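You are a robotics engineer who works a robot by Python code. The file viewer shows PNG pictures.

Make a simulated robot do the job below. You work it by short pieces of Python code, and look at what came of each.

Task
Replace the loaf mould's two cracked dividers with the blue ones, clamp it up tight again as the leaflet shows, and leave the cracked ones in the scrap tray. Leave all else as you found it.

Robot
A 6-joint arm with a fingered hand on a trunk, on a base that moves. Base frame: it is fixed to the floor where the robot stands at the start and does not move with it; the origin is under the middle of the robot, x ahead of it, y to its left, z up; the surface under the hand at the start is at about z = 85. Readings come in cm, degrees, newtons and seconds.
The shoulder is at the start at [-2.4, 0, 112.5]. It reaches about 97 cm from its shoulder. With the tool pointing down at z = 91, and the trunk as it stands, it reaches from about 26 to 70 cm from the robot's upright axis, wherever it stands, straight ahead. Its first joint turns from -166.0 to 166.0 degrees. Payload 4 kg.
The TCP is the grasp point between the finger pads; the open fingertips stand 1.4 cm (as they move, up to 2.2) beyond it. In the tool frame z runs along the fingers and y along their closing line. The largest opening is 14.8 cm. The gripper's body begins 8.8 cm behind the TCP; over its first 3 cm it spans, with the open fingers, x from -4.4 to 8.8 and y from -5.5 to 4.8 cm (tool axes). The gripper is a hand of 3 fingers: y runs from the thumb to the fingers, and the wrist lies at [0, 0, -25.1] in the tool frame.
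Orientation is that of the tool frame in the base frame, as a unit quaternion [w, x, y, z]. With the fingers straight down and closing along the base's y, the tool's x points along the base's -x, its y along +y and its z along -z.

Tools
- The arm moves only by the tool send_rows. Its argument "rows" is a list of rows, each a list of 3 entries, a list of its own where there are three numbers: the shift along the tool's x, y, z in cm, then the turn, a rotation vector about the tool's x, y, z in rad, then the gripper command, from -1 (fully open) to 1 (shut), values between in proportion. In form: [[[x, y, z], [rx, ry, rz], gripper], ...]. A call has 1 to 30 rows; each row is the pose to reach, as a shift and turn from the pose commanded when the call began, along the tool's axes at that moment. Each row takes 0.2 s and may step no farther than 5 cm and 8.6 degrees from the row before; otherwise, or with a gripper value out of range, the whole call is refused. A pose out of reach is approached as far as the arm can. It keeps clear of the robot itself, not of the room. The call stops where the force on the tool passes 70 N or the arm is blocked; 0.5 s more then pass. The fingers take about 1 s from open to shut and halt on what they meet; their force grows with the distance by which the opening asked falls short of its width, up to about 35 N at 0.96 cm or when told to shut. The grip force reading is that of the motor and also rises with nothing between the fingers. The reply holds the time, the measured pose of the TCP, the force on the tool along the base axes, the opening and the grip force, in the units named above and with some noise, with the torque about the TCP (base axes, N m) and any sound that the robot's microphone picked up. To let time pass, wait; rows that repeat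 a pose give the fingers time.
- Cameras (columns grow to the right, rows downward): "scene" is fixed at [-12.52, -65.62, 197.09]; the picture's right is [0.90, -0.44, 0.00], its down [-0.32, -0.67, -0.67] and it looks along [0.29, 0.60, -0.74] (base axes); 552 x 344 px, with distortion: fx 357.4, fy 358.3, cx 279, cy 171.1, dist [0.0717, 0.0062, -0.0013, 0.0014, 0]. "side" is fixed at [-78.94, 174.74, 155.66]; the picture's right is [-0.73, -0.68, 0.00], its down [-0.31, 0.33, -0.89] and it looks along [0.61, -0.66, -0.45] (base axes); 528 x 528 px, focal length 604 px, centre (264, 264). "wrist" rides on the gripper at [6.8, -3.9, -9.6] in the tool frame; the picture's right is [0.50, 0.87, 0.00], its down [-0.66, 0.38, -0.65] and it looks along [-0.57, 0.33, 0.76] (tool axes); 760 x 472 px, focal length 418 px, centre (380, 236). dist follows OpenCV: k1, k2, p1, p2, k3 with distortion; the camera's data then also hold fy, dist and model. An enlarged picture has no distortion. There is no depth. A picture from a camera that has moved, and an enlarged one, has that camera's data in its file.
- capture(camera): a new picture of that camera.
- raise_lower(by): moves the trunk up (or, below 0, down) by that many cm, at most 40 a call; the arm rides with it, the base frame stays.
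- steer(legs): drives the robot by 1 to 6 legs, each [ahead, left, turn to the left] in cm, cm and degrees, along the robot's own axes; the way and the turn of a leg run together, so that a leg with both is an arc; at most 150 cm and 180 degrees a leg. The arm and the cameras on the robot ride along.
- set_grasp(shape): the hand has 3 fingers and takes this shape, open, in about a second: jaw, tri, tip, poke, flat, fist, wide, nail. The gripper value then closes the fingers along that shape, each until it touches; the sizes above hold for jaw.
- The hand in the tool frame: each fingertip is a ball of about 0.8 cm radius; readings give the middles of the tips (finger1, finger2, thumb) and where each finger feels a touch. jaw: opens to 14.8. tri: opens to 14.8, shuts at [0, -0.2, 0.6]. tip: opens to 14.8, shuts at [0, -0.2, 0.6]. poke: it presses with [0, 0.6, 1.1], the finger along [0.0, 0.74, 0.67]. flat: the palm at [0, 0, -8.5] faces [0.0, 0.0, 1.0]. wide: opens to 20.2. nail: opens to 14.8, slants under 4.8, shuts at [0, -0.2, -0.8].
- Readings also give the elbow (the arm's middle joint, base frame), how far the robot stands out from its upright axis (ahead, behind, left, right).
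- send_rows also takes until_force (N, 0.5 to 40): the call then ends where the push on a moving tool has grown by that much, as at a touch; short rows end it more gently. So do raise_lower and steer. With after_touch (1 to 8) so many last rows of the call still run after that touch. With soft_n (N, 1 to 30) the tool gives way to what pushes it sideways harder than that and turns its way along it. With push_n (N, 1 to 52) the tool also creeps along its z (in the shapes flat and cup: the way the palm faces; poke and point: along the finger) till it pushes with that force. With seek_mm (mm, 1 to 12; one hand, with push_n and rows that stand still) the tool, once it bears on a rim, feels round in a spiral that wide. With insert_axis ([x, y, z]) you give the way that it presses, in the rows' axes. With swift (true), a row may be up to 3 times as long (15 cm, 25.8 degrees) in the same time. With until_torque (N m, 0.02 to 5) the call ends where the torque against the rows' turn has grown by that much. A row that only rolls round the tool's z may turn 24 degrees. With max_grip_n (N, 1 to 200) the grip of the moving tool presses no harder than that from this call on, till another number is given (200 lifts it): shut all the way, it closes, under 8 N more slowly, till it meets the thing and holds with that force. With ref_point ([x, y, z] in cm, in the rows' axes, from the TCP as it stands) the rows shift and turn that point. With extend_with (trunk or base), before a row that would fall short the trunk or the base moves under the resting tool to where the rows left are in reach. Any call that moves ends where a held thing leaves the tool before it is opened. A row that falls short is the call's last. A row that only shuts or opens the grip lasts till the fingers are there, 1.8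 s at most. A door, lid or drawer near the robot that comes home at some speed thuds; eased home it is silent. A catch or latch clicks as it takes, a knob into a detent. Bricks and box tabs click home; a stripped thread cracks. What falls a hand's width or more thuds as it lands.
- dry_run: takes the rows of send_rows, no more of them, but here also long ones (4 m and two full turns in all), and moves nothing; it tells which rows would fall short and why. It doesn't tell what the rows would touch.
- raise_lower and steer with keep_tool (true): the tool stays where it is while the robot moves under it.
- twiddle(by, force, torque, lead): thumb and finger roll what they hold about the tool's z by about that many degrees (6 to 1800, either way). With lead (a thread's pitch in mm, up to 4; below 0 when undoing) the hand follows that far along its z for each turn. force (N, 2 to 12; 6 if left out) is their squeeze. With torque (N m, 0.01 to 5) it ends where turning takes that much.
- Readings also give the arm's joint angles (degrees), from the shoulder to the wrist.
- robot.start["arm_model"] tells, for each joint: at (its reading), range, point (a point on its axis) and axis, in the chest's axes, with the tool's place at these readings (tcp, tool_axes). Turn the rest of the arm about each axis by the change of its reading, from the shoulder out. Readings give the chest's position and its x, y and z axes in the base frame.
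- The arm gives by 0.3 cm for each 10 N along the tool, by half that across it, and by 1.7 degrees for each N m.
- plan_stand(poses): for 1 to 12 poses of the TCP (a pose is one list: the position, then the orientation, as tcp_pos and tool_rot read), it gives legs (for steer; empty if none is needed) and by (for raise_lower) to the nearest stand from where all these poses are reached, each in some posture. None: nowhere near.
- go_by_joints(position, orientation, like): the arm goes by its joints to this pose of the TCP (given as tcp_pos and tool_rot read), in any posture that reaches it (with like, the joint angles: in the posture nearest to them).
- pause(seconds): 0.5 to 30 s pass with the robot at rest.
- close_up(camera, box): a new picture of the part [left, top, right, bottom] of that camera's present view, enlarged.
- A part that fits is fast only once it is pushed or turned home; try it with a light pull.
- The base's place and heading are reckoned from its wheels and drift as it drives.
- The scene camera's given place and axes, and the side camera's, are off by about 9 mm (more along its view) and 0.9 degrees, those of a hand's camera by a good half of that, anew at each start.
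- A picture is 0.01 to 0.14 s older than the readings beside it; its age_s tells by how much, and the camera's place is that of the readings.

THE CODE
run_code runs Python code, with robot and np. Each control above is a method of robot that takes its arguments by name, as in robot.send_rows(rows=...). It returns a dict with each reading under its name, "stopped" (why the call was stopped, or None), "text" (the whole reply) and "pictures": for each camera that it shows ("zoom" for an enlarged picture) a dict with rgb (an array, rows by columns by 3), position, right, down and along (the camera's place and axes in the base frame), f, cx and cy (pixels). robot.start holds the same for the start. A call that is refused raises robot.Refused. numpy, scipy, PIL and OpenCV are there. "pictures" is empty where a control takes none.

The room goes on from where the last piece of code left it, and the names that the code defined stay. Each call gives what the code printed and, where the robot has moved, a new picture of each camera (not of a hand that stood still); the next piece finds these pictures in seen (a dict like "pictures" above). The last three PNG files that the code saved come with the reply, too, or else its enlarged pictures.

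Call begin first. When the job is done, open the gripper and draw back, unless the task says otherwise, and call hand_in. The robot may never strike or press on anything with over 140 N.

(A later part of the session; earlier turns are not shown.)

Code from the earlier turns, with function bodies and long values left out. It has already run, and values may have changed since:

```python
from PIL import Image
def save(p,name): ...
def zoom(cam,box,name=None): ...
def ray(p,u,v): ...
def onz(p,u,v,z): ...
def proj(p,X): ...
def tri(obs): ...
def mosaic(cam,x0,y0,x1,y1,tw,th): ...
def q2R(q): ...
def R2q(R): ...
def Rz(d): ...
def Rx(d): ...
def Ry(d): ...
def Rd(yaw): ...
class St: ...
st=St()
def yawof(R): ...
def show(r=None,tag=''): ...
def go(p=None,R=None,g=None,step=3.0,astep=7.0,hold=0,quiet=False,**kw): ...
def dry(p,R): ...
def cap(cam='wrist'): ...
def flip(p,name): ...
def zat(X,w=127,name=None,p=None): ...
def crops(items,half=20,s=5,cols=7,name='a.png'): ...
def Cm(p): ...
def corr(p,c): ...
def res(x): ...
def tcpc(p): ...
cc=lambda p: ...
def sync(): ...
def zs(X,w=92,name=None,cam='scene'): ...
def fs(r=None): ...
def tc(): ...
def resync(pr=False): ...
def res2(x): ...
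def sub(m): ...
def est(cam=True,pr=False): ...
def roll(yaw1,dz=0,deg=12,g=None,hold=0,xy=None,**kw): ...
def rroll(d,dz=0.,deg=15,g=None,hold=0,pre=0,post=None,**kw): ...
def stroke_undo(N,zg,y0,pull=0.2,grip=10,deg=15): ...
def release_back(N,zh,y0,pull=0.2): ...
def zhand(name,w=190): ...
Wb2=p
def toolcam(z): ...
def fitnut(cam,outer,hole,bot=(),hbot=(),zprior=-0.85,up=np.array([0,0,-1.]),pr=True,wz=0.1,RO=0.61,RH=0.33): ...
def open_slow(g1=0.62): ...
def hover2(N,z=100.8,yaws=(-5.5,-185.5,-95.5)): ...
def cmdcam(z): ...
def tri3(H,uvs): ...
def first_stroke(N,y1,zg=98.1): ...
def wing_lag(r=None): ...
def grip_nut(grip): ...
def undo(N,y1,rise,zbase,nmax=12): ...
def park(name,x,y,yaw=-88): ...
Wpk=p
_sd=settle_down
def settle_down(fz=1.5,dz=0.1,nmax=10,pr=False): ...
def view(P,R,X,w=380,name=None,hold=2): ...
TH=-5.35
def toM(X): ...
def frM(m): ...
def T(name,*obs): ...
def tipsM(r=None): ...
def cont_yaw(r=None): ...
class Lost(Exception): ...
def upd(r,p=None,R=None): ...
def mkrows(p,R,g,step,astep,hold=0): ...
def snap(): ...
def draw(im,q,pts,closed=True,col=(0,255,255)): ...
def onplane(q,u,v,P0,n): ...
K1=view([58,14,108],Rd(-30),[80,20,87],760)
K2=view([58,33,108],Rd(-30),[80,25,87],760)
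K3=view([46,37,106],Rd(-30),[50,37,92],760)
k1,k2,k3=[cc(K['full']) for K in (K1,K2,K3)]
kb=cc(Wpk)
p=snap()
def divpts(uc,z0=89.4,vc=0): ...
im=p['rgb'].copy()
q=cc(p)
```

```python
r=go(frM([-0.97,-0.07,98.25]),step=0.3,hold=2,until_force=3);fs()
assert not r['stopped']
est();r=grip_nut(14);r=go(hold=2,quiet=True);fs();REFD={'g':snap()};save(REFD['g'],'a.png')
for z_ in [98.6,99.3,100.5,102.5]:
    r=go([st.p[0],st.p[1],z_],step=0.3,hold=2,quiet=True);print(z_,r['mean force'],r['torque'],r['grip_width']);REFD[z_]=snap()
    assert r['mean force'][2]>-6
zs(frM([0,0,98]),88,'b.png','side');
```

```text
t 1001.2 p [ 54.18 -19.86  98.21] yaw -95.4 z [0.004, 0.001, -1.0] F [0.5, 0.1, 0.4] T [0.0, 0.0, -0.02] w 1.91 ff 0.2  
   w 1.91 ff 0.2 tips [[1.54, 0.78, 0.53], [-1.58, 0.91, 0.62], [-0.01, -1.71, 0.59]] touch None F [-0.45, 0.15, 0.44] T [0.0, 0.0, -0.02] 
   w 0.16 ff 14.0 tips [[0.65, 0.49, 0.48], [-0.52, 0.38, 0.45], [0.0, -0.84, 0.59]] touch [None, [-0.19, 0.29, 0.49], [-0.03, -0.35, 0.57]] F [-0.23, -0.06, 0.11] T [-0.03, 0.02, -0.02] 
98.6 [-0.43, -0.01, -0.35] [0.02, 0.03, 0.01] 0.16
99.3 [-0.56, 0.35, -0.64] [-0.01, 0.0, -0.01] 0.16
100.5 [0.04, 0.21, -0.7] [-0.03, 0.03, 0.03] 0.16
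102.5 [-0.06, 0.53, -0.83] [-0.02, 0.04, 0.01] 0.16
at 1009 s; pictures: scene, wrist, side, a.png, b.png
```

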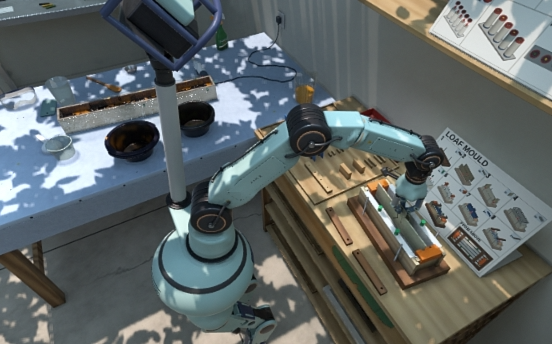

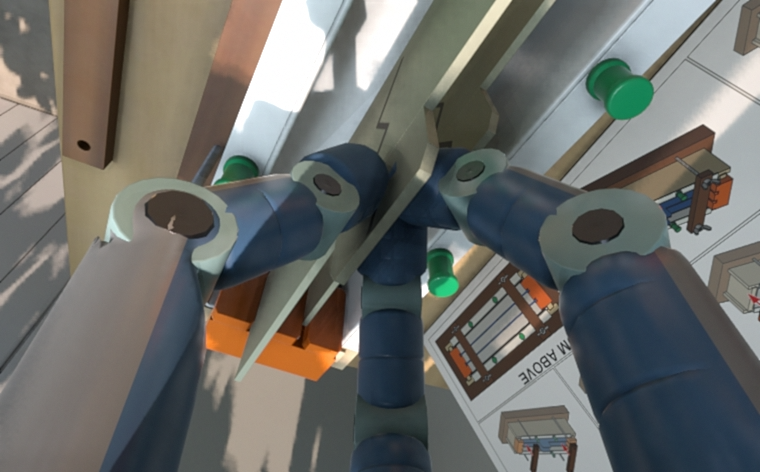

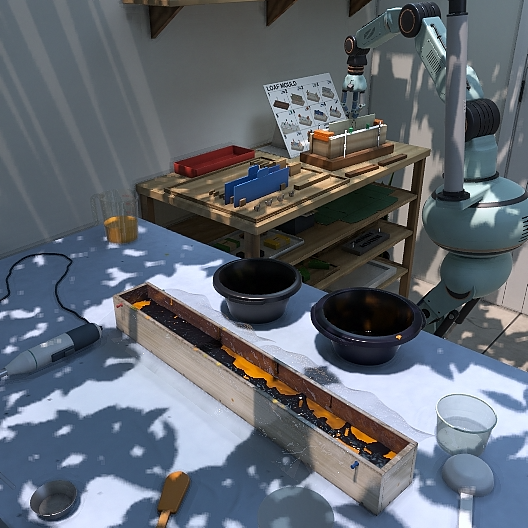

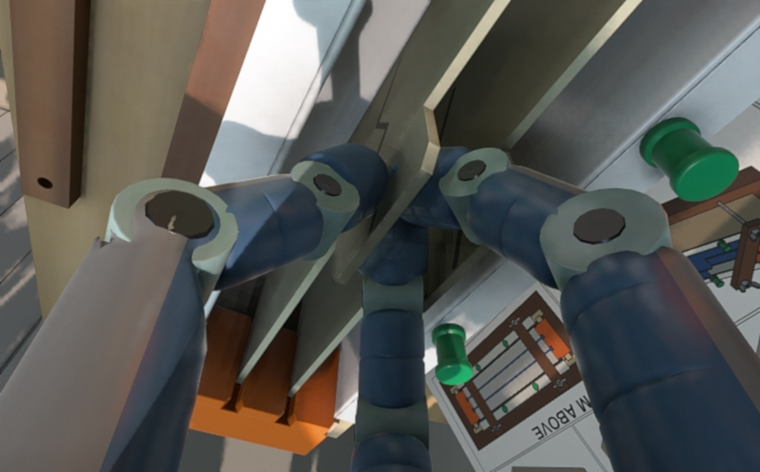

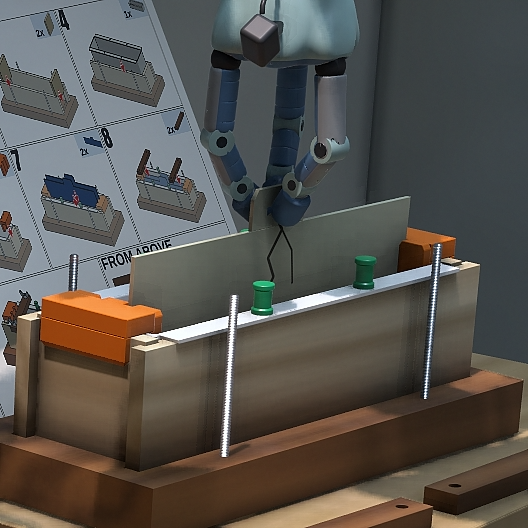

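```python
for z_ in [104.5,106.0,107.2,109]:
    r=go([st.p[0],st.p[1],z_],step=0.3,hold=2,quiet=True);print(z_,r['mean force'],r['torque'],r['grip_width']);REFD[z_]=snap()
    assert r['mean force'][2]>-6
    if z_ in(106.0,107.2):
        REFD[z_]['side']=zs(frM([0,0,99]),88,None,'side');REFD[z_]['scene']=zs(frM([0,0,99]),130,None)
Image.fromarray(np.hstack([REFD[106.0]['rgb'],REFD[107.2]['rgb']])).save('a.png')
Image.fromarray(np.hstack([REFD[106.0]['side']['rgb'],REFD[107.2]['side']['rgb']])).save('b.png')
Image.fromarray(np.hstack([REFD[106.0]['scene']['rgb'],REFD[107.2]['scene']['rgb']])).save('c.png')
```

```text
104.5 [-0.08, 0.0, -0.97] [0.03, -0.04, 0.02] 0.12
106.0 [-0.51, 0.26, -0.81] [-0.01, 0.02, 0.0] 0.24
107.2 [-0.09, 0.01, -0.52] [-0.04, 0.0, 0.03] 0.21
109 [-0.17, -0.18, -0.31] [-0.04, 0.0, 0.0] 0.17
at 1016 s; pictures: scene, wrist, side, a.png, b.png, c.png
```

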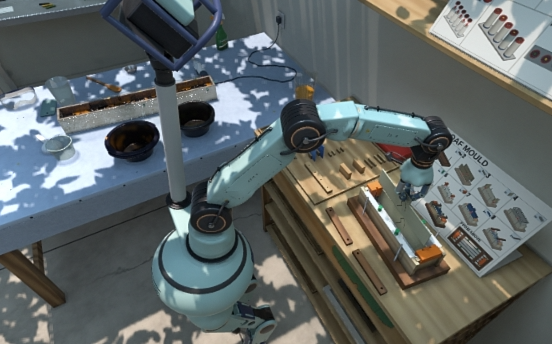

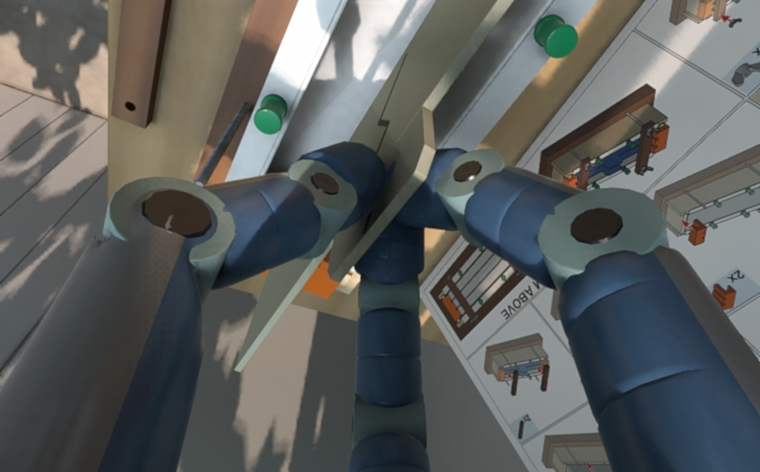

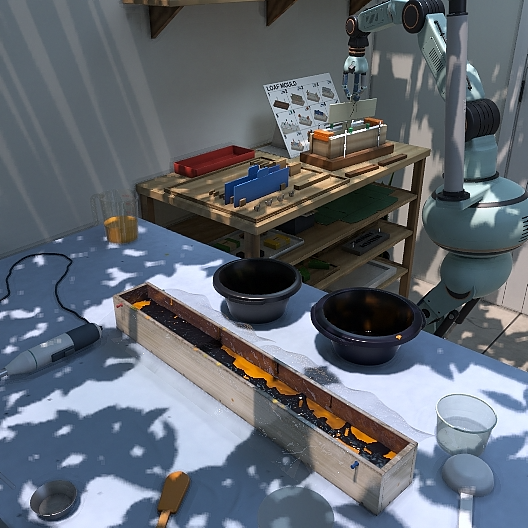

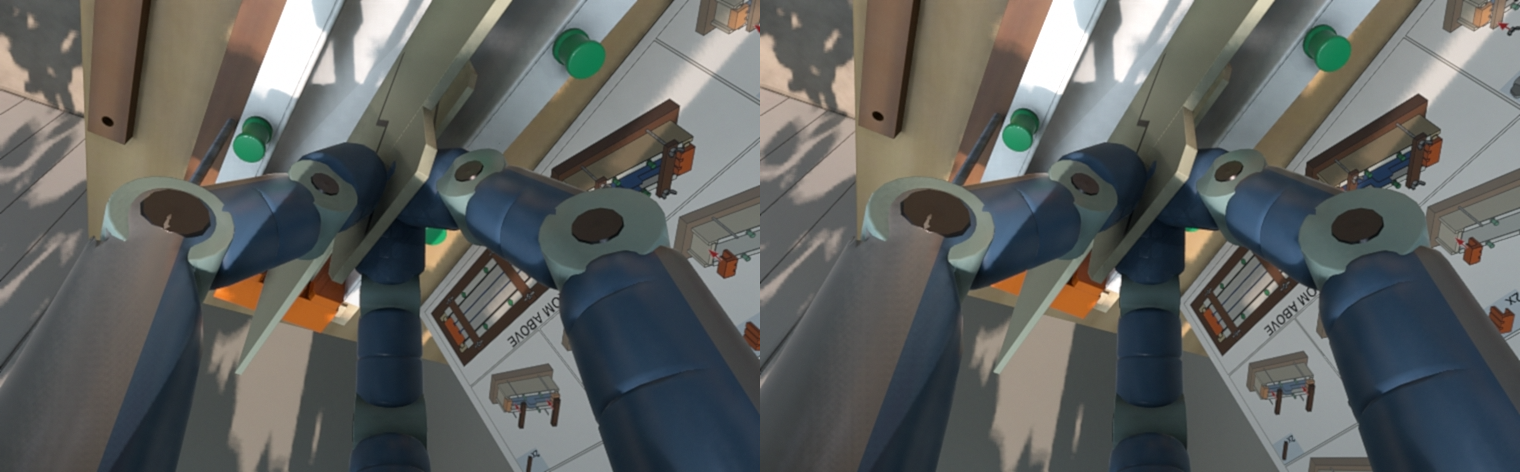

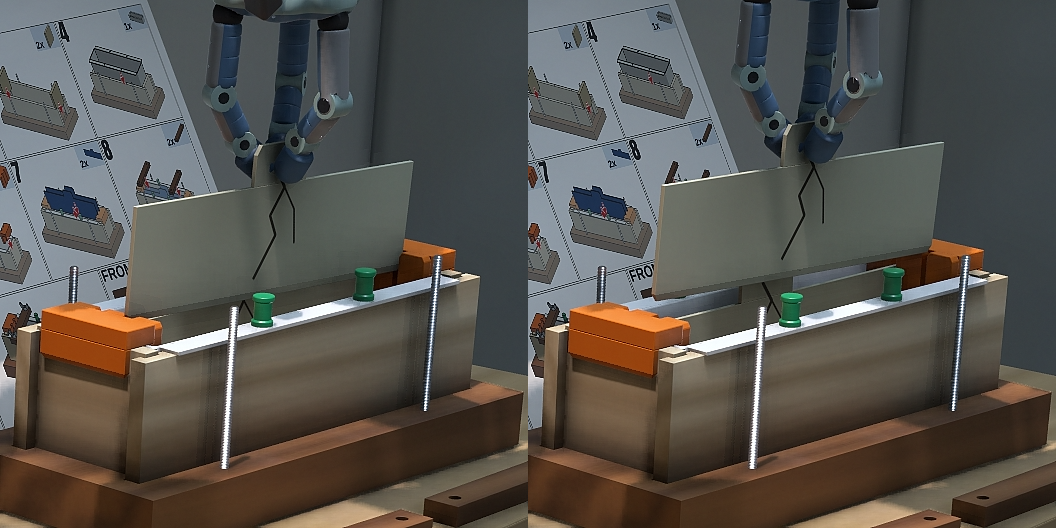

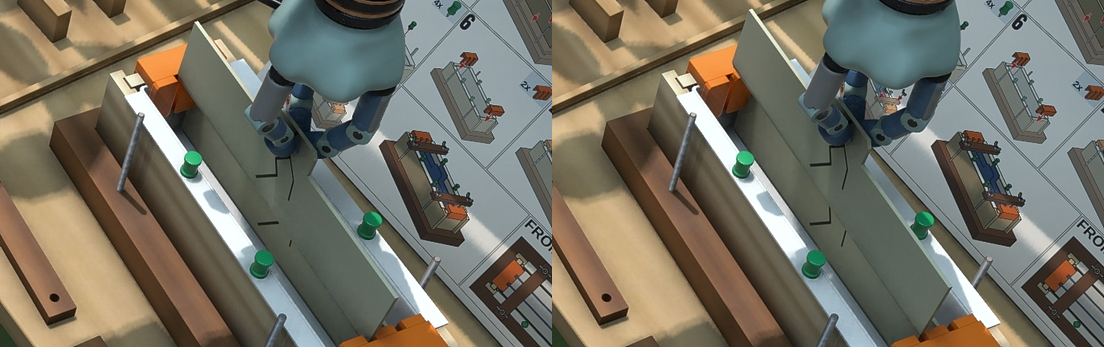

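```python
def Rt(t,yaw=1.5): return Rz(yaw)@Ry(-t)@Rd(-90)
def to_tray():
    go([st.p[0],st.p[1],113],step=1.2,quiet=True)
    r=go(g=1,hold=1,quiet=True,max_grip_n=18)
    go([54,22,113],Rt(0),step=2.2,astep=5,quiet=True);est()
    r=go([68,23.7,108],Rt(50),step=1.5,astep=4,hold=1,quiet=True);est();fs()
    print(dry([84,23.9,92],Rt(50))[:120])
    r=go([83.3,23.9,98],Rt(50),step=1.2,hold=2);fs();p=est()
    zs([85,24,90],110,'a.png');zs([85,24,90],120,'b.png','side');return p
pT=to_tray()
```

```text
w 0.14 ff 17.9 tips [[0.57, 0.25, 0.36], [-0.58, 0.29, 0.6], [-0.05, -0.92, 0.58]] touch [[0.16, 0.0, 0.49], [-0.33, -0.01, 0.51], [0.01, -0.55, 0.59]] F [-0.6, -1.0, 0.2] T [0.02, 0.01, -0.01] 
every row is in reach
fingertips at the last pose, as now bent (base frame): [[84.5, 24.4, 91.9], [84.7, 23.3, 91.8], [8
 t 1029.6 p [83.26 23.77 97.86] yaw -88.7 z [0.767, 0.018, -0.641] F [0.7, 1.1, -0.8] T [0.02, 0.02, 0.0] w 0.16 ff 17.9  
   w 0.16 ff 17.9 tips [[0.52, 0.39, 0.43], [-0.5, 0.41, 0.61], [-0.02, -0.91, 0.61]] touch [None, None, [0.05, -0.54, 0.64]] F [0.05, -0.06, -0.5] T [0.02, 0.02, 0.0]
at 1030 s; pictures: scene, wrist, side, a.png, b.png
```

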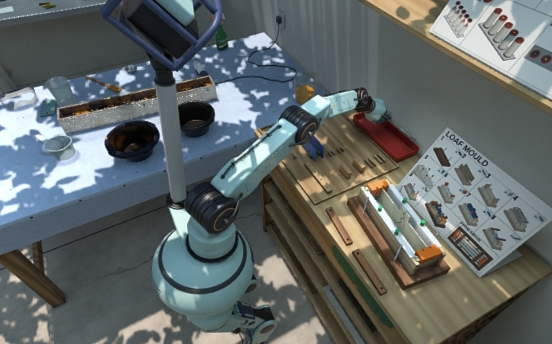

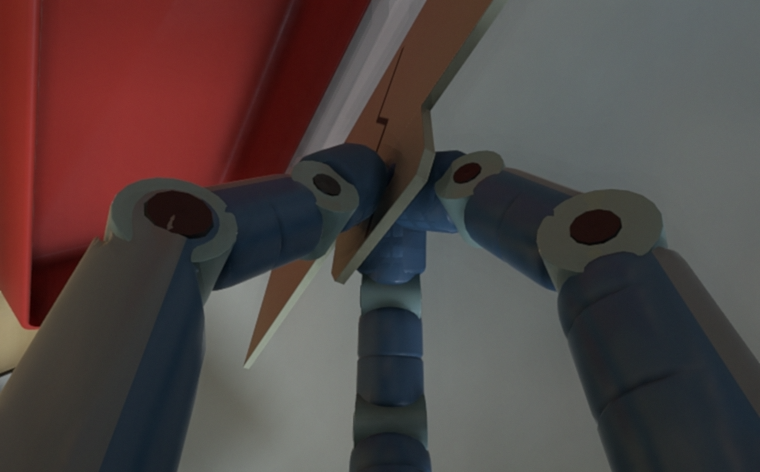

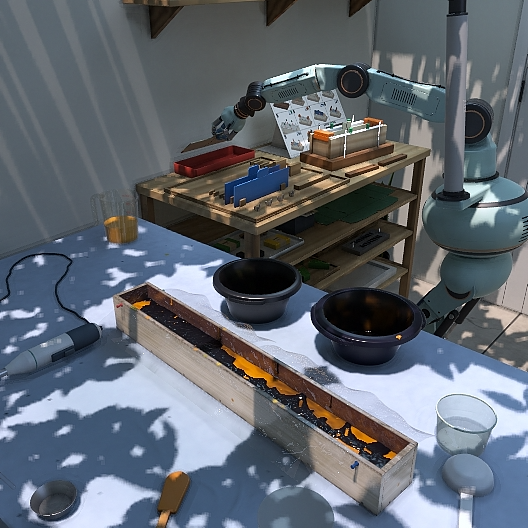

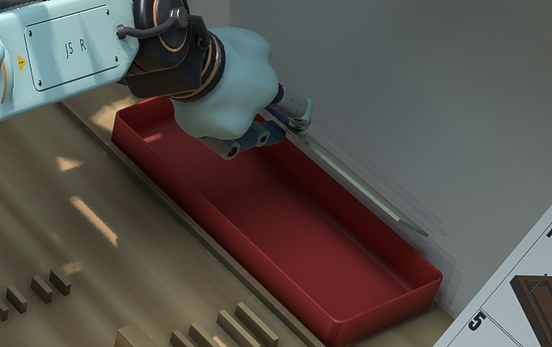

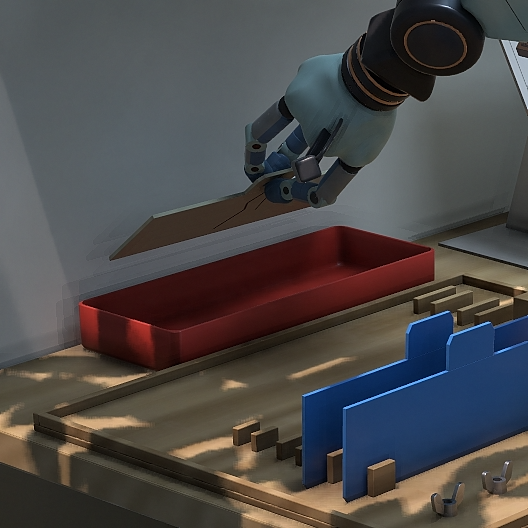

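```python
r=go([83.2,23.9,93],Rt(50),step=0.5,hold=1,until_force=3);fs()
if not r['stopped']:
    r=_sd(fz=0.6,dz=0.3,nmax=8,pr=True)
zs([85,24,88],110,'a.png');zs([85,24,88],120,'b.png','side');
```

```text
t 1032.3 p [83.22 23.98 92.92] yaw -88.7 z [0.767, 0.018, -0.641] F [0.4, 0.7, -1.4] T [-0.02, 0.03, 0.01] w 0.16 ff 18.2  
   w 0.16 ff 18.2 tips [[0.52, 0.39, 0.43], [-0.5, 0.41, 0.61], [-0.02, -0.91, 0.61]] touch [None, None, [0.06, -0.52, 0.68]] F [0.4, 0.7, -1.4] T [-0.02, 0.03, 0.01] 
  z cmd 92.70 meas 92.55 [0.02, -0.18, -0.69] 0.16
  z cmd 92.40 meas 92.31 [-0.16, 0.13, -0.74] 0.16
  z cmd 92.10 meas 92.04 [-0.07, -0.29, -0.8] 0.16
  z cmd 91.80 meas 91.79 [0.06, -0.44, -0.54] 0.16
  z cmd 91.50 meas 91.51 [-0.24, -0.09, -0.37] 0.16
  z cmd 91.20 meas 91.15 [-0.51, 0.28, 0.19] 0.16
  z cmd 90.90 meas 91.10 [-0.84, 0.36, 1.15] 0.15
at 1041 s; pictures: scene, wrist, side, a.png, b.png
```

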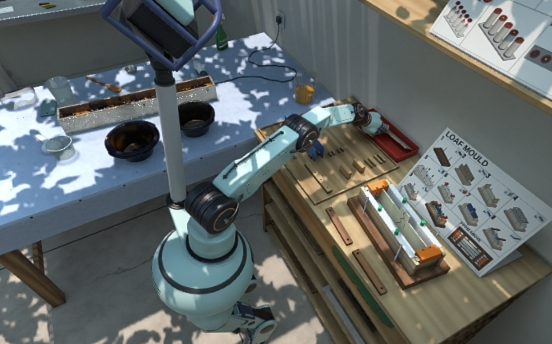

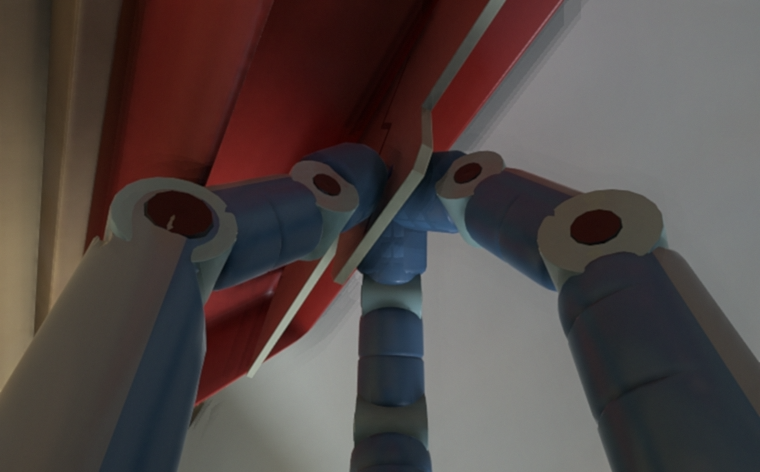

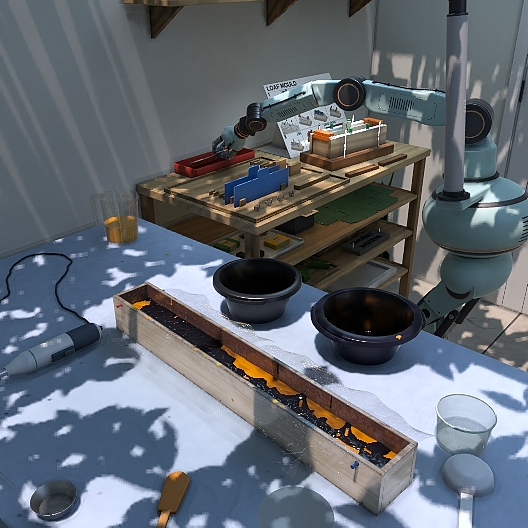

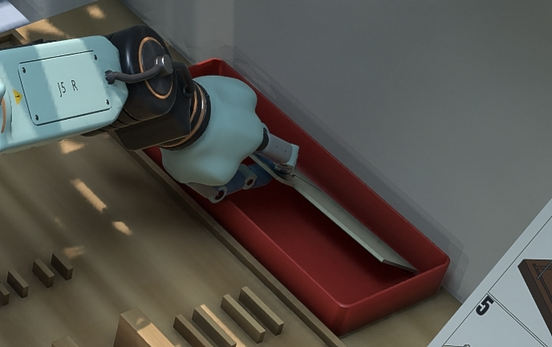

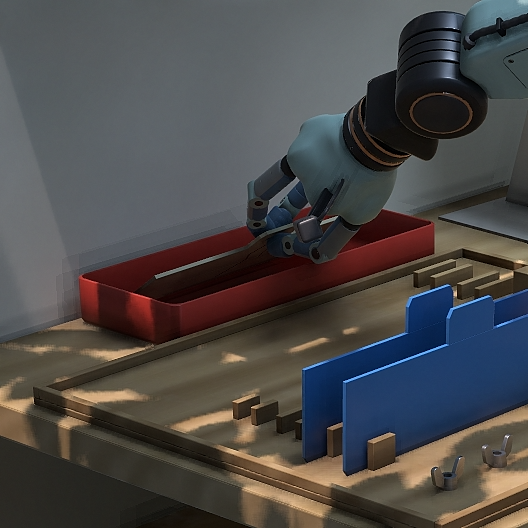

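```python
def let_down():
    go(st.p+[0,0,0.2],quiet=True)
    r=go(g=0.84,hold=3,quiet=True);fs()
    r=go(st.p-3.0*st.R[:,2],step=0.25,hold=2,quiet=True);fs();print(r['text'].split('\n')[-1])
    r=go(st.p+[-3,0,6],step=1.5,hold=1,quiet=True)
    zs([85,24,88],110,'a.png');zs([85,24,88],120,'b.png','side')
let_down()
```

```text
w 1.07 ff 0.0 tips [[0.8, 0.59, 0.46], [-0.86, 0.68, 0.57], [-0.1, -1.52, 0.61]] touch None F [-0.1, -0.18, -0.27] T [0.01, 0.04, 0.01] 
   w 1.22 ff 0.1 tips [[1.22, 0.68, 0.59], [-1.22, 0.73, 0.6], [0.0, -1.35, 0.56]] touch None F [-0.23, 0.09, -0.52] T [0.01, -0.01, 0.0] 
chest axes: [[0.9913, 0.0, -0.1318], [0.0, 1.0, 0.0], [0.1318, 0.0, 0.9913]]
at 1048 s; pictures: scene, wrist, side, a.png, b.png
```

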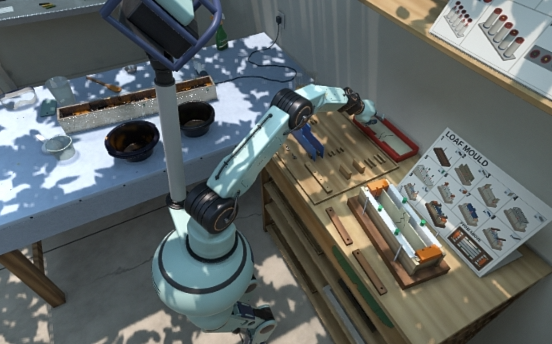

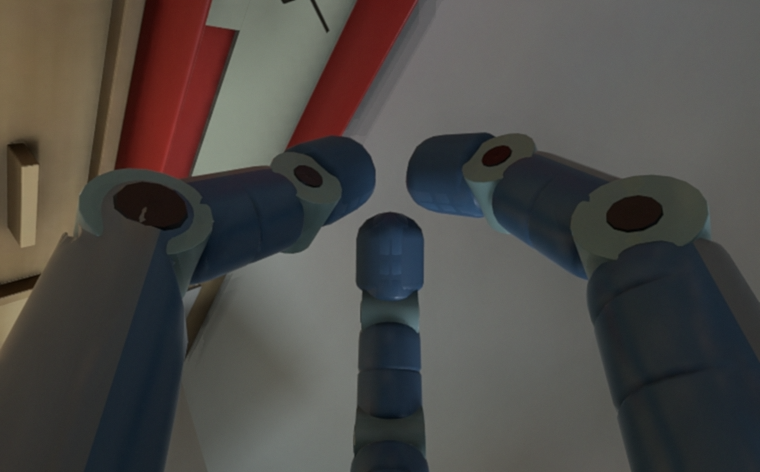

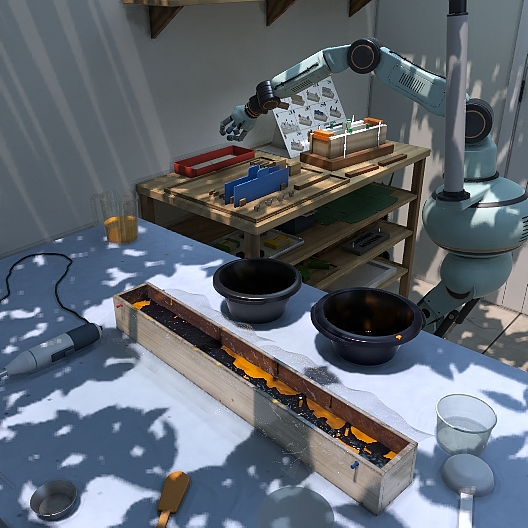

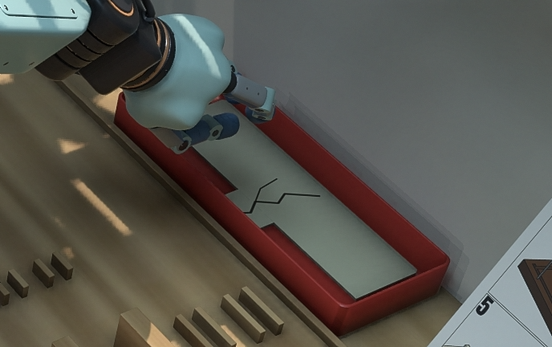

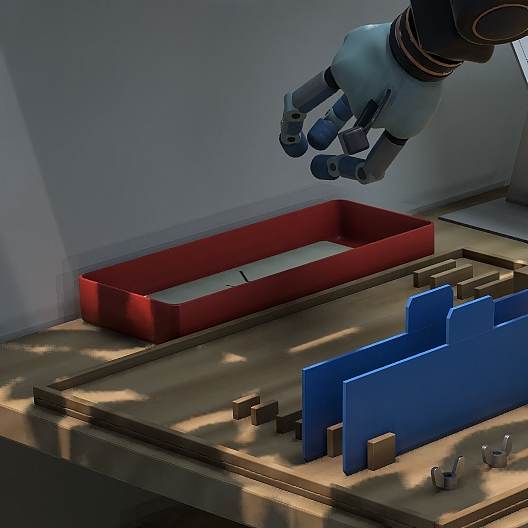

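```python
go([66,22,108],Rt(35),step=2.5,astep=6,quiet=True)
go([55,10,108],Rt(0),step=3,astep=6,quiet=True);st.yaw=-88.5
go(frM([1.67,-0.07,104]),Rd(TH-90),g=0.72,step=3,hold=2,quiet=True,max_grip_n=14);st.yaw=TH-90;est()
go(frM([1.67,-0.07,101]),Rd(TH-90),step=1,hold=2,quiet=True);p=snap();print(tipsM())
r=go(frM([1.67,-0.07,98.25]),step=0.3,hold=2,until_force=3);fs()
assert not r['stopped']
est();r=grip_nut(14);r=go(hold=2,quiet=True);fs();REFE={'g':snap()};save(REFE['g'],'a.png')
for z_ in [98.8,100.5,104.5,106.0,107.2,109]:
    r=go([st.p[0],st.p[1],z_],step=0.3,hold=2,quiet=True);print(z_,r['mean force'],r['grip_width']);REFE[z_]=snap()
    assert r['mean force'][2]>-5
    if z_ in(106.0,107.2):
        REFE[z_]['side']=zs(frM([0,0,99]),88,None,'side');REFE[z_]['scene']=zs(frM([0,0,99]),130,None)
pT=to_tray()
```

```text
[[  2.51   1.48 100.42]
 [  2.52  -1.69 100.39]
 [ -0.16  -0.02 100.41]]
 t 1058.0 p [ 56.84 -20.19  98.37] yaw -95.4 z [-0.004, 0.002, -1.0] F [0.1, -0.8, -0.1] T [0.01, -0.02, -0.01] w 2.08 ff 0.0  
   w 2.08 ff 0.0 tips [[1.55, 0.84, 0.58], [-1.62, 0.85, 0.61], [0.05, -1.83, 0.59]] touch None F [0.08, -0.09, -0.08] T [0.01, -0.02, -0.01] 
   w 0.34 ff 13.9 tips [[0.51, 0.45, 0.52], [-0.61, 0.47, 0.49], [-0.06, -1.03, 0.47]] touch [None, None, [0.01, -0.54, 0.46]] F [-0.2, 0.09, -0.06] T [-0.04, 0.02, 0.0] 
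98.8 [-0.03, 0.22, -0.67] 0.34
100.5 [0.01, 0.03, -0.88] 0.34
104.5 [-0.1, -0.06, -0.76] 0.34
106.0 [-0.63, -0.02, -0.46] 0.34
107.2 [0.07, 0.04, -0.78] 0.34
109 [0.23, 0.29, -0.7] 0.34
   w 0.32 ff 18.4 tips [[0.54, 0.34, 0.44], [-0.48, 0.23, 0.49], [-0.07, -1.06, 0.49]] touch [None, None, [0.03, -0.49, 0.61]] F [-0.1, -0.7, -1.0] T [-0.03, 0.03, 0.01] 
every row is in reach
fingertips at the last pose, as now bent (base frame): [[84.6, 24.4, 91.9], [84.6, 23.4, 91.9], [8
 t 1084.7 p [83.36 23.73 98.02] yaw -88.3 z [0.767, 0.017, -0.641] F [0.2, -0.2, -0.5] T [-0.02, 0.01, -0.02] w 0.32 ff 18.3  
   w 0.32 ff 18.3 tips [[0.54, 0.34, 0.44], [-0.48, 0.23, 0.49], [-0.07, -1.06, 0.49]] touch [None, None, [-0.01, -0.47, 0.62]] F [0.45, 0.1, -0.87] T [-0.02, 0.01, -0.02]
at 1085 s; pictures: scene, wrist, side, a.png, b.png
```

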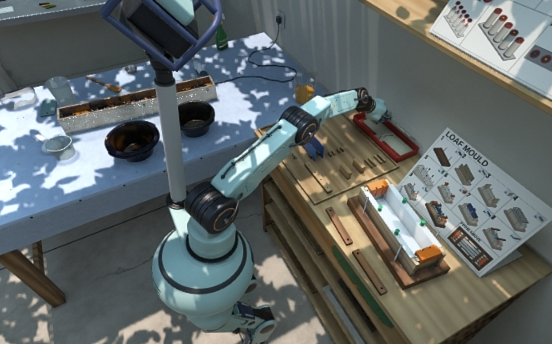

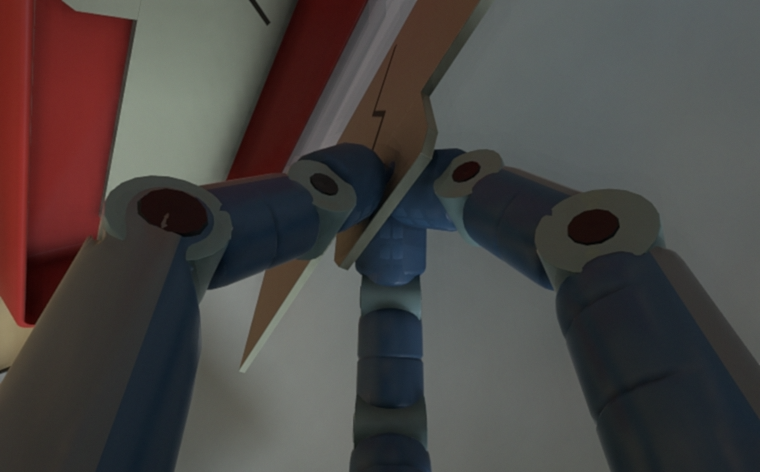

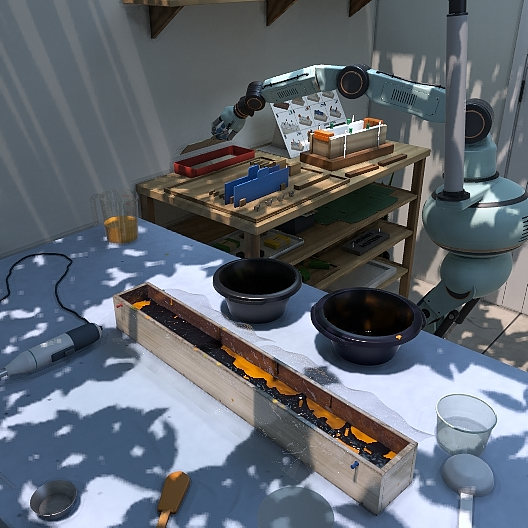

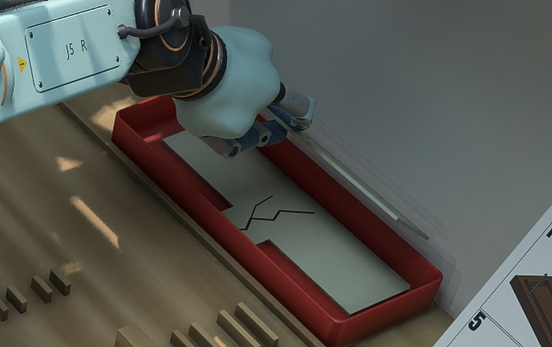

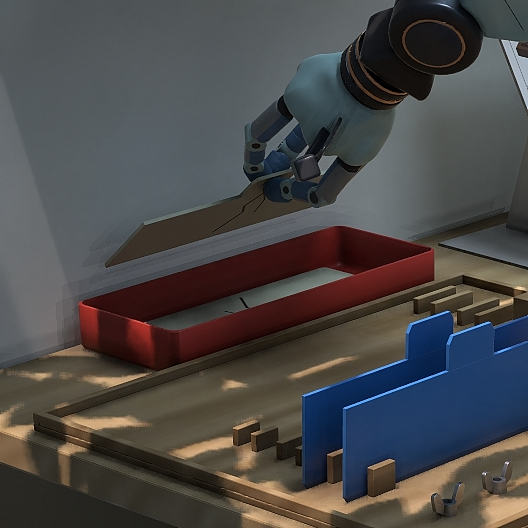

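```python
r=go([83.5,23.7,93.5],Rt(50),step=0.5,hold=1,until_force=3);fs()
assert not r['stopped']
r=_sd(fz=0.3,dz=0.3,nmax=9,pr=True)
if r is not None:
    let_down()
```

```text
t 1087.0 p [83.46 23.77 93.5 ] yaw -88.3 z [0.767, 0.017, -0.641] F [0.0, 0.2, -0.9] T [-0.01, 0.04, -0.01] w 0.32 ff 18.1  
   w 0.32 ff 18.1 tips [[0.54, 0.34, 0.44], [-0.48, 0.23, 0.49], [-0.07, -1.06, 0.49]] touch [None, None, [-0.01, -0.46, 0.63]] F [0.0, 0.2, -0.9] T [-0.01, 0.04, -0.01] 
  z cmd 93.20 meas 93.26 [0.13, 0.2, -0.81] 0.32
  z cmd 92.90 meas 92.89 [-0.16, 0.59, -1.16] 0.32
  z cmd 92.60 meas 92.52 [-0.06, 0.1, -0.51] 0.32
  z cmd 92.30 meas 92.45 [-0.21, 0.31, -0.79] 0.32
  z cmd 92.00 meas 92.02 [0.0, 0.03, -0.62] 0.32
  z cmd 91.70 meas 91.74 [-0.94, -0.01, 0.9] 0.32
   w 1.22 ff 0.1 tips [[0.83, 0.53, 0.52], [-0.84, 0.45, 0.5], [-0.02, -1.53, 0.47]] touch None F [0.02, 0.06, -0.38] T [0.0, 0.01, 0.03] 
   w 1.25 ff 0.1 tips [[1.12, 0.59, 0.52], [-1.13, 0.7, 0.58], [-0.03, -1.49, 0.52]] touch None F [0.0, 0.26, 0.28] T [0.01, 0.0, -0.01] 
chest axes: [[0.9913, 0.0, -0.1318], [0.0, 1.0, 0.0], [0.1318, 0.0, 0.9913]]
at 1099 s; pictures: scene, wrist, side, a.png, b.png
```

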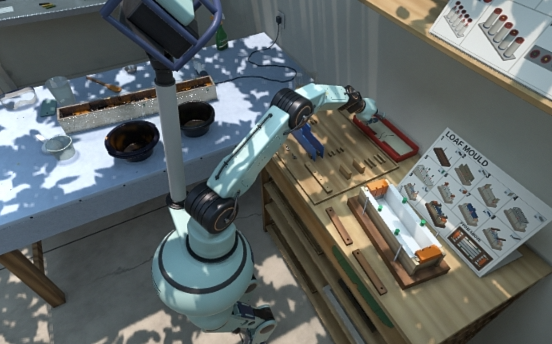

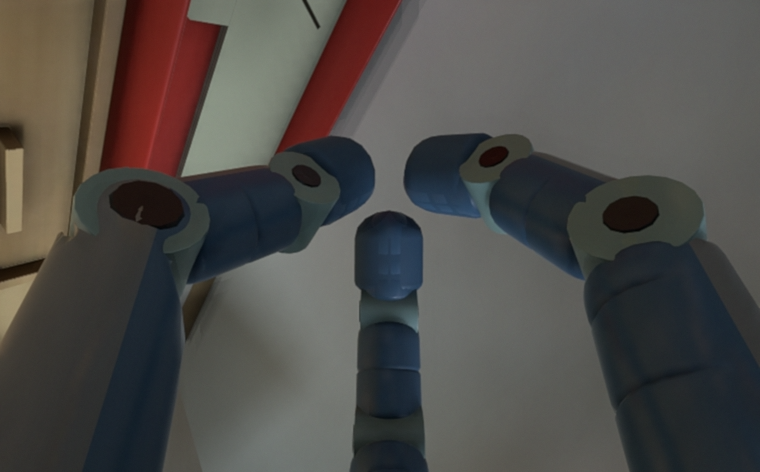

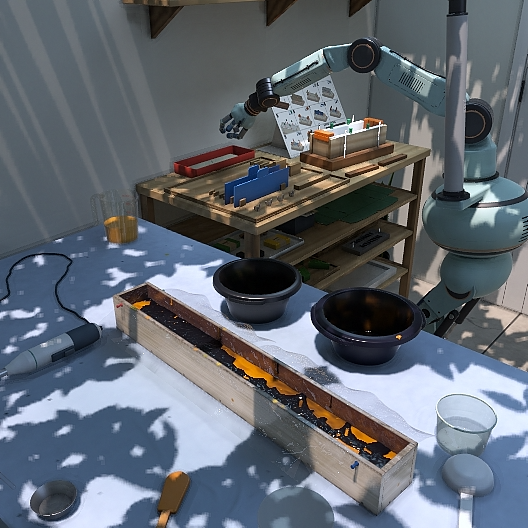

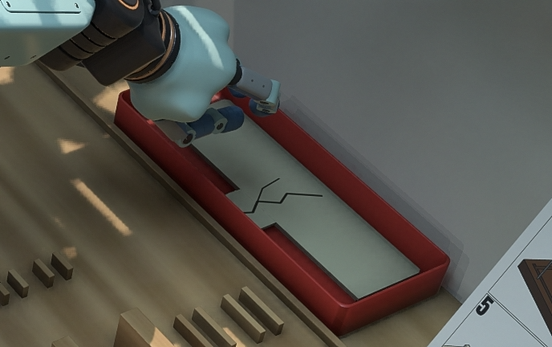

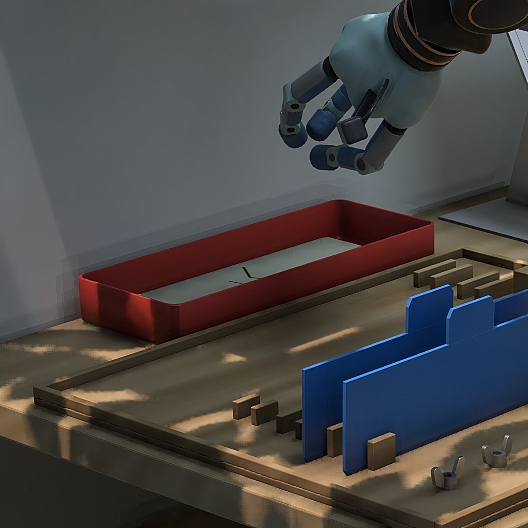

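```python
go([66,22,108],Rt(35),step=2.5,astep=6,quiet=True)
go([55,10,108],Rt(0),g=-1,step=3,astep=6,quiet=True);st.yaw=-88.5
roll(TH-30,deg=8)
S1=view(frM([0,11,104]),Rd(TH+40),frM([0,13,97.3]),300,'a.png')
st.yaw=cont_yaw();roll(TH-120,deg=8)
S2=view(frM([0,-12,104]),Rd(TH-120),frM([0,-13,97.3]),300,'b.png')
for S_,nm,sg in [(S1,'a.png',1),(S2,'b.png',-1)]:
    im=S_['rgb'].copy();q=cc(S_)
    for uc in (-1.32,1.32):
        draw(im,q,[frM([uc+du_,sg*v,97.62]) for du_,v in [(-.37,12.72),(.37,12.72),(.37,13.35),(-.37,13.35)]])
    Image.fromarray(im).save(nm)
print(cont_yaw())
```

```text
-125.23005064063696
at 1113 s; pictures: scene, wrist, side, a.png, b.png
```

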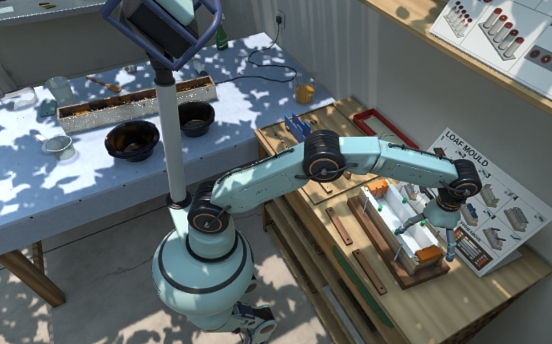

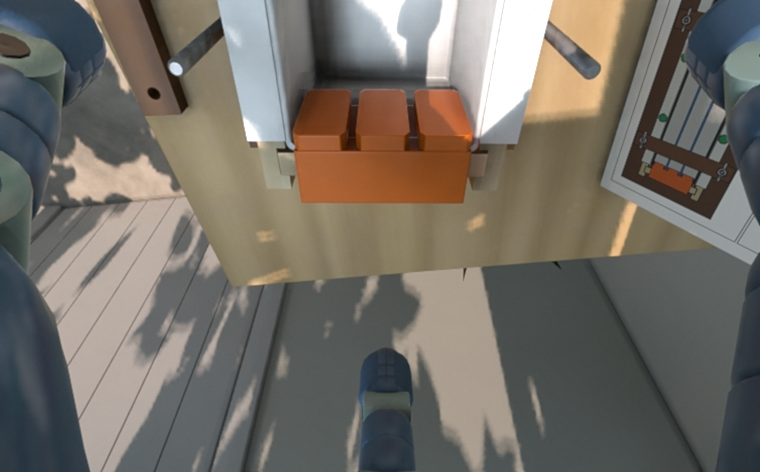

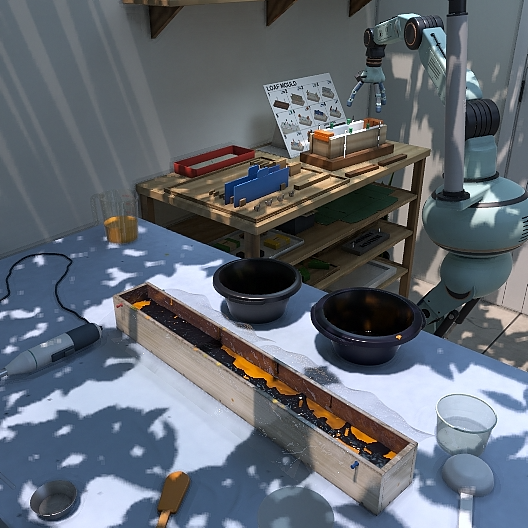

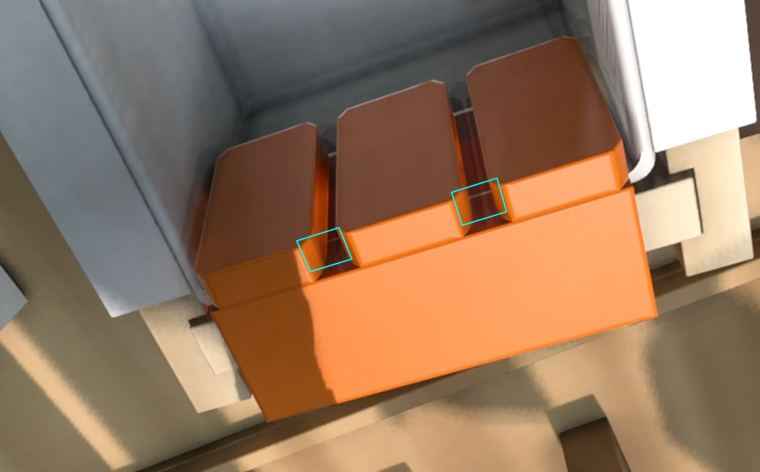

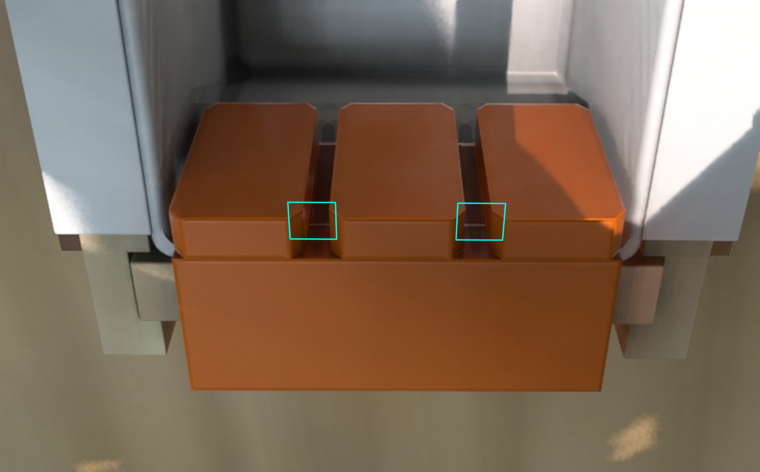

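```python
for S_,pts in [(S1,[(296,251),(343,237),(318,279),(359,267),(449,201),(500,185),(465,236),(511,221)]),(S2,[(296,220),(345,220),(297,257),(344,258),(454,220),(503,219),(455,258),(501,259)])]:
    for q in (cc(S_),cmdcam(S_)):
        m=np.array([toM(onz(q,*p_,97.7)) for p_ in pts]);print('slot1',m[:4,0].mean().round(2),'slot2',m[4:,0].mean().round(2),'front v',m[[0,1,4,5],1].round(2),'back v',m[[2,3,6,7],1].round(2),'mouth',abs(m[1,0]-m[0,0]).round(2))
go(frM([0,-5,108]),Rd(TH-100),quiet=True)
go([50,30,106],Rd(-88),step=3.5,quiet=True);st.yaw=-88
B1a=view([46,37.4,103],Rd(-28),[50,37.4,94],420,'a.png')
B1b=view([49.5,37.4,103],Rd(-118),[50,37.4,94],420,'b.png')
save(B1a['full'],'c.png')
```

```text
slot1 1.28 slot2 -1.32 front v [12.87 12.88 12.82 12.82] back v [13.5  13.5  13.52 13.5 ] mouth 0.82
slot1 1.25 slot2 -1.35 front v [12.88 12.89 12.85 12.85] back v [13.51 13.52 13.54 13.53] mouth 0.82
slot1 -1.19 slot2 1.3 front v [-12.99 -12.98 -12.97 -12.95] back v [-13.63 -13.65 -13.64 -13.65] mouth 0.77
slot1 -1.31 slot2 1.18 front v [-12.95 -12.94 -12.93 -12.91] back v [-13.59 -13.61 -13.6  -13.61] mouth 0.76
at 1123 s; pictures: scene, wrist, side, a.png, b.png, c.png
```

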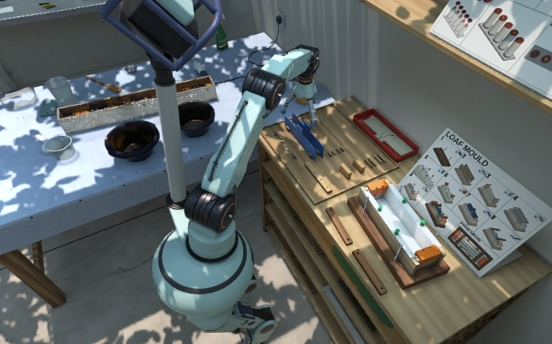

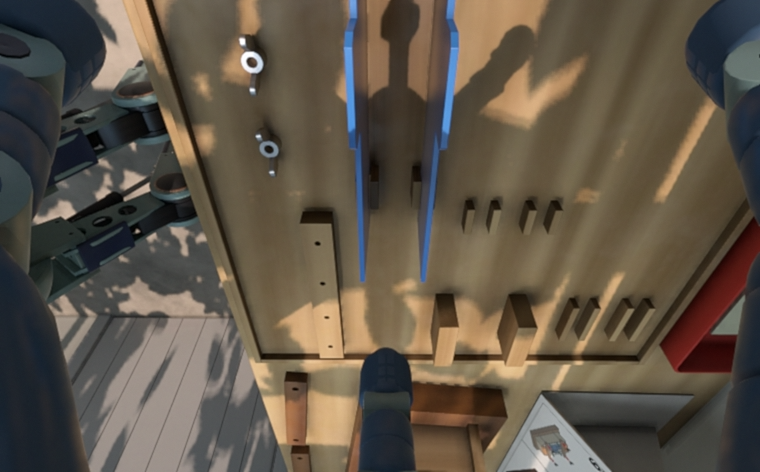

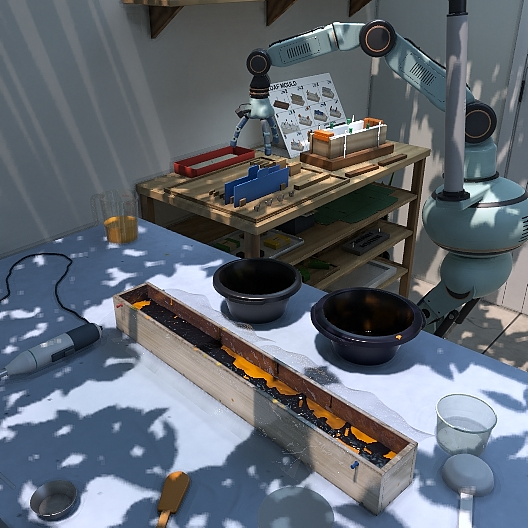

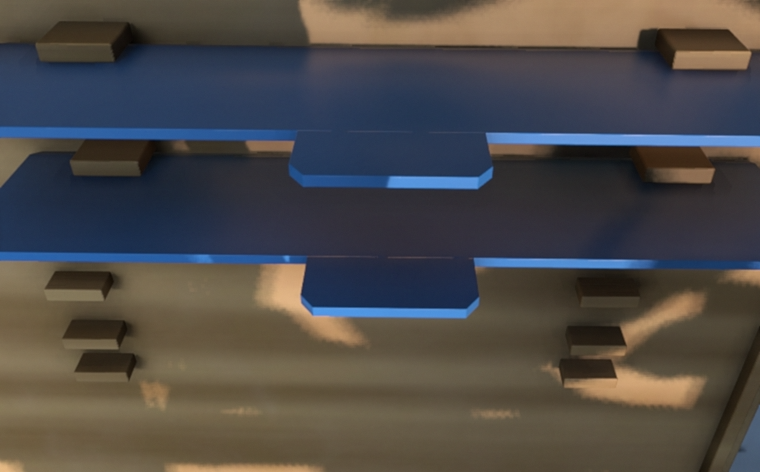

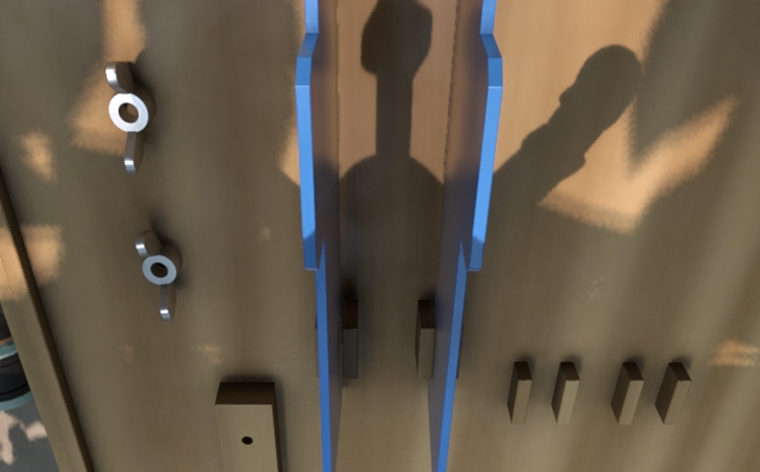

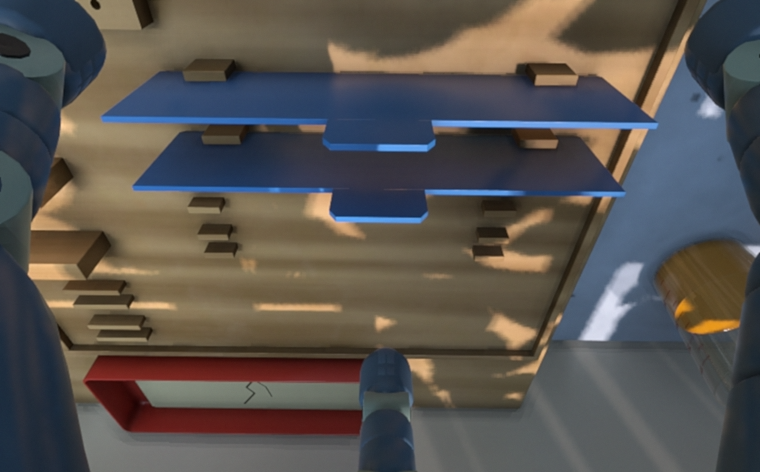

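```python
TABS={}
for k,pa,pb in [(1,[(303,181),(479,183)],[(311,269),(302,86)]),(2,[(313,312),(468,314)],[(475,270),(494,87)])]:
    Xs=[]
    for a_,b_ in zip(pa,pb):
        X1,e=tri([(cc(B1a),*a_),(cc(B1b),*b_)]);X2,e2=tri([(cmdcam(B1a),*a_),(cmdcam(B1b),*b_)]);print(k,X1,e,X2,e2);Xs.append((X1+X2)/2)
    TABS[k]=np.mean(Xs,0)
fa=cc(B1a['full'])
for k,pp in [(1,[(102,119),(657,126)]),(2,[(133,188),(626,194)])]:
    a_,b_=[onz(fa,*p_,TABS[k][2]-2.5) for p_ in pp];d=b_-a_;print(k,TABS[k],a_,b_,np.linalg.norm(d),np.degrees(np.arctan2(d[1],d[0])))
def pick_blue(k,yaw=-88.1):
    R=Rd(yaw);P=TABS[k]+R[:,1]*0.35;zt=TABS[k][2]
    go([P[0],P[1],zt+5],R,g=0.72,hold=3,quiet=True,max_grip_n=14);st.yaw=yaw;est()
    go([P[0],P[1],zt+2.2],R,step=1,hold=2,quiet=True);est()
    r=go([P[0],P[1],zt-0.62],R,step=0.3,hold=2,until_force=3);fs()
    assert not r['stopped']
    est();r=grip_nut(14);r=go(hold=2,quiet=True);fs();g=snap();save(g,'a.png')
    for dz in [0.6,1.5,3]:
        r=go(st.p+[0,0,dz],step=0.3,hold=2,quiet=True);print(dz,r['mean force'],r['grip_width']);assert r['mean force'][2]>-6
    g2=snap();save(g2,'b.png');return g,g2
G,G2=pick_blue(1)
```

```text
1 [48.04 35.2  95.44] [0.1, 0.1] [48.17 35.12 95.43] [0.03, 0.03]
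1 [47.89 39.41 95.46] [0.09, 0.09] [48.01 39.35 95.51] [0.03, 0.03]
2 [52.01 35.33 95.49] [0.09, 0.09] [52.14 35.25 95.47] [0.05, 0.05]
2 [51.83 39.56 95.55] [0.09, 0.09] [51.94 39.49 95.59] [0.04, 0.04]
1 [48.03 37.27 95.46] [48.31 24.12 92.96] [47.54 50.64 92.96] 26.53079671358294 91.66298087588287
2 [51.98 37.41 95.52] [52.22 24.27 93.02] [51.43 50.77 93.02] 26.506610549751215 91.69854911038277
 t 1128.8 p [48.39 37.42 94.84] yaw -88.1 z [0.003, 0.0, -1.0] F [-0.5, -0.6, 0.3] T [-0.02, -0.03, 0.01] w 1.98 ff 0.1  
   w 1.98 ff 0.1 tips [[1.71, 0.92, 0.59], [-1.57, 0.95, 0.65], [-0.05, -1.85, 0.67]] touch None F [-0.22, 0.15, 0.17] T [-0.02, -0.03, 0.01] 
   w 0.25 ff 14.5 tips [[0.56, 0.5, 0.43], [-0.58, 0.49, 0.35], [-0.05, -0.9, 0.61]] touch [[0.25, 0.12, 0.58], [-0.42, 0.14, 0.45], [0.05, -0.41, 0.6]] F [0.04, -0.22, 0.35] T [-0.03, 0.01, 0.01] 
0.6 [-0.31, -0.01, -1.23] 0.21
1.5 [-0.05, -0.23, -0.64] 0.18
3 [-0.34, -0.5, -0.5] 0.18
at 1136 s; pictures: scene, wrist, side, a.png, b.png
```

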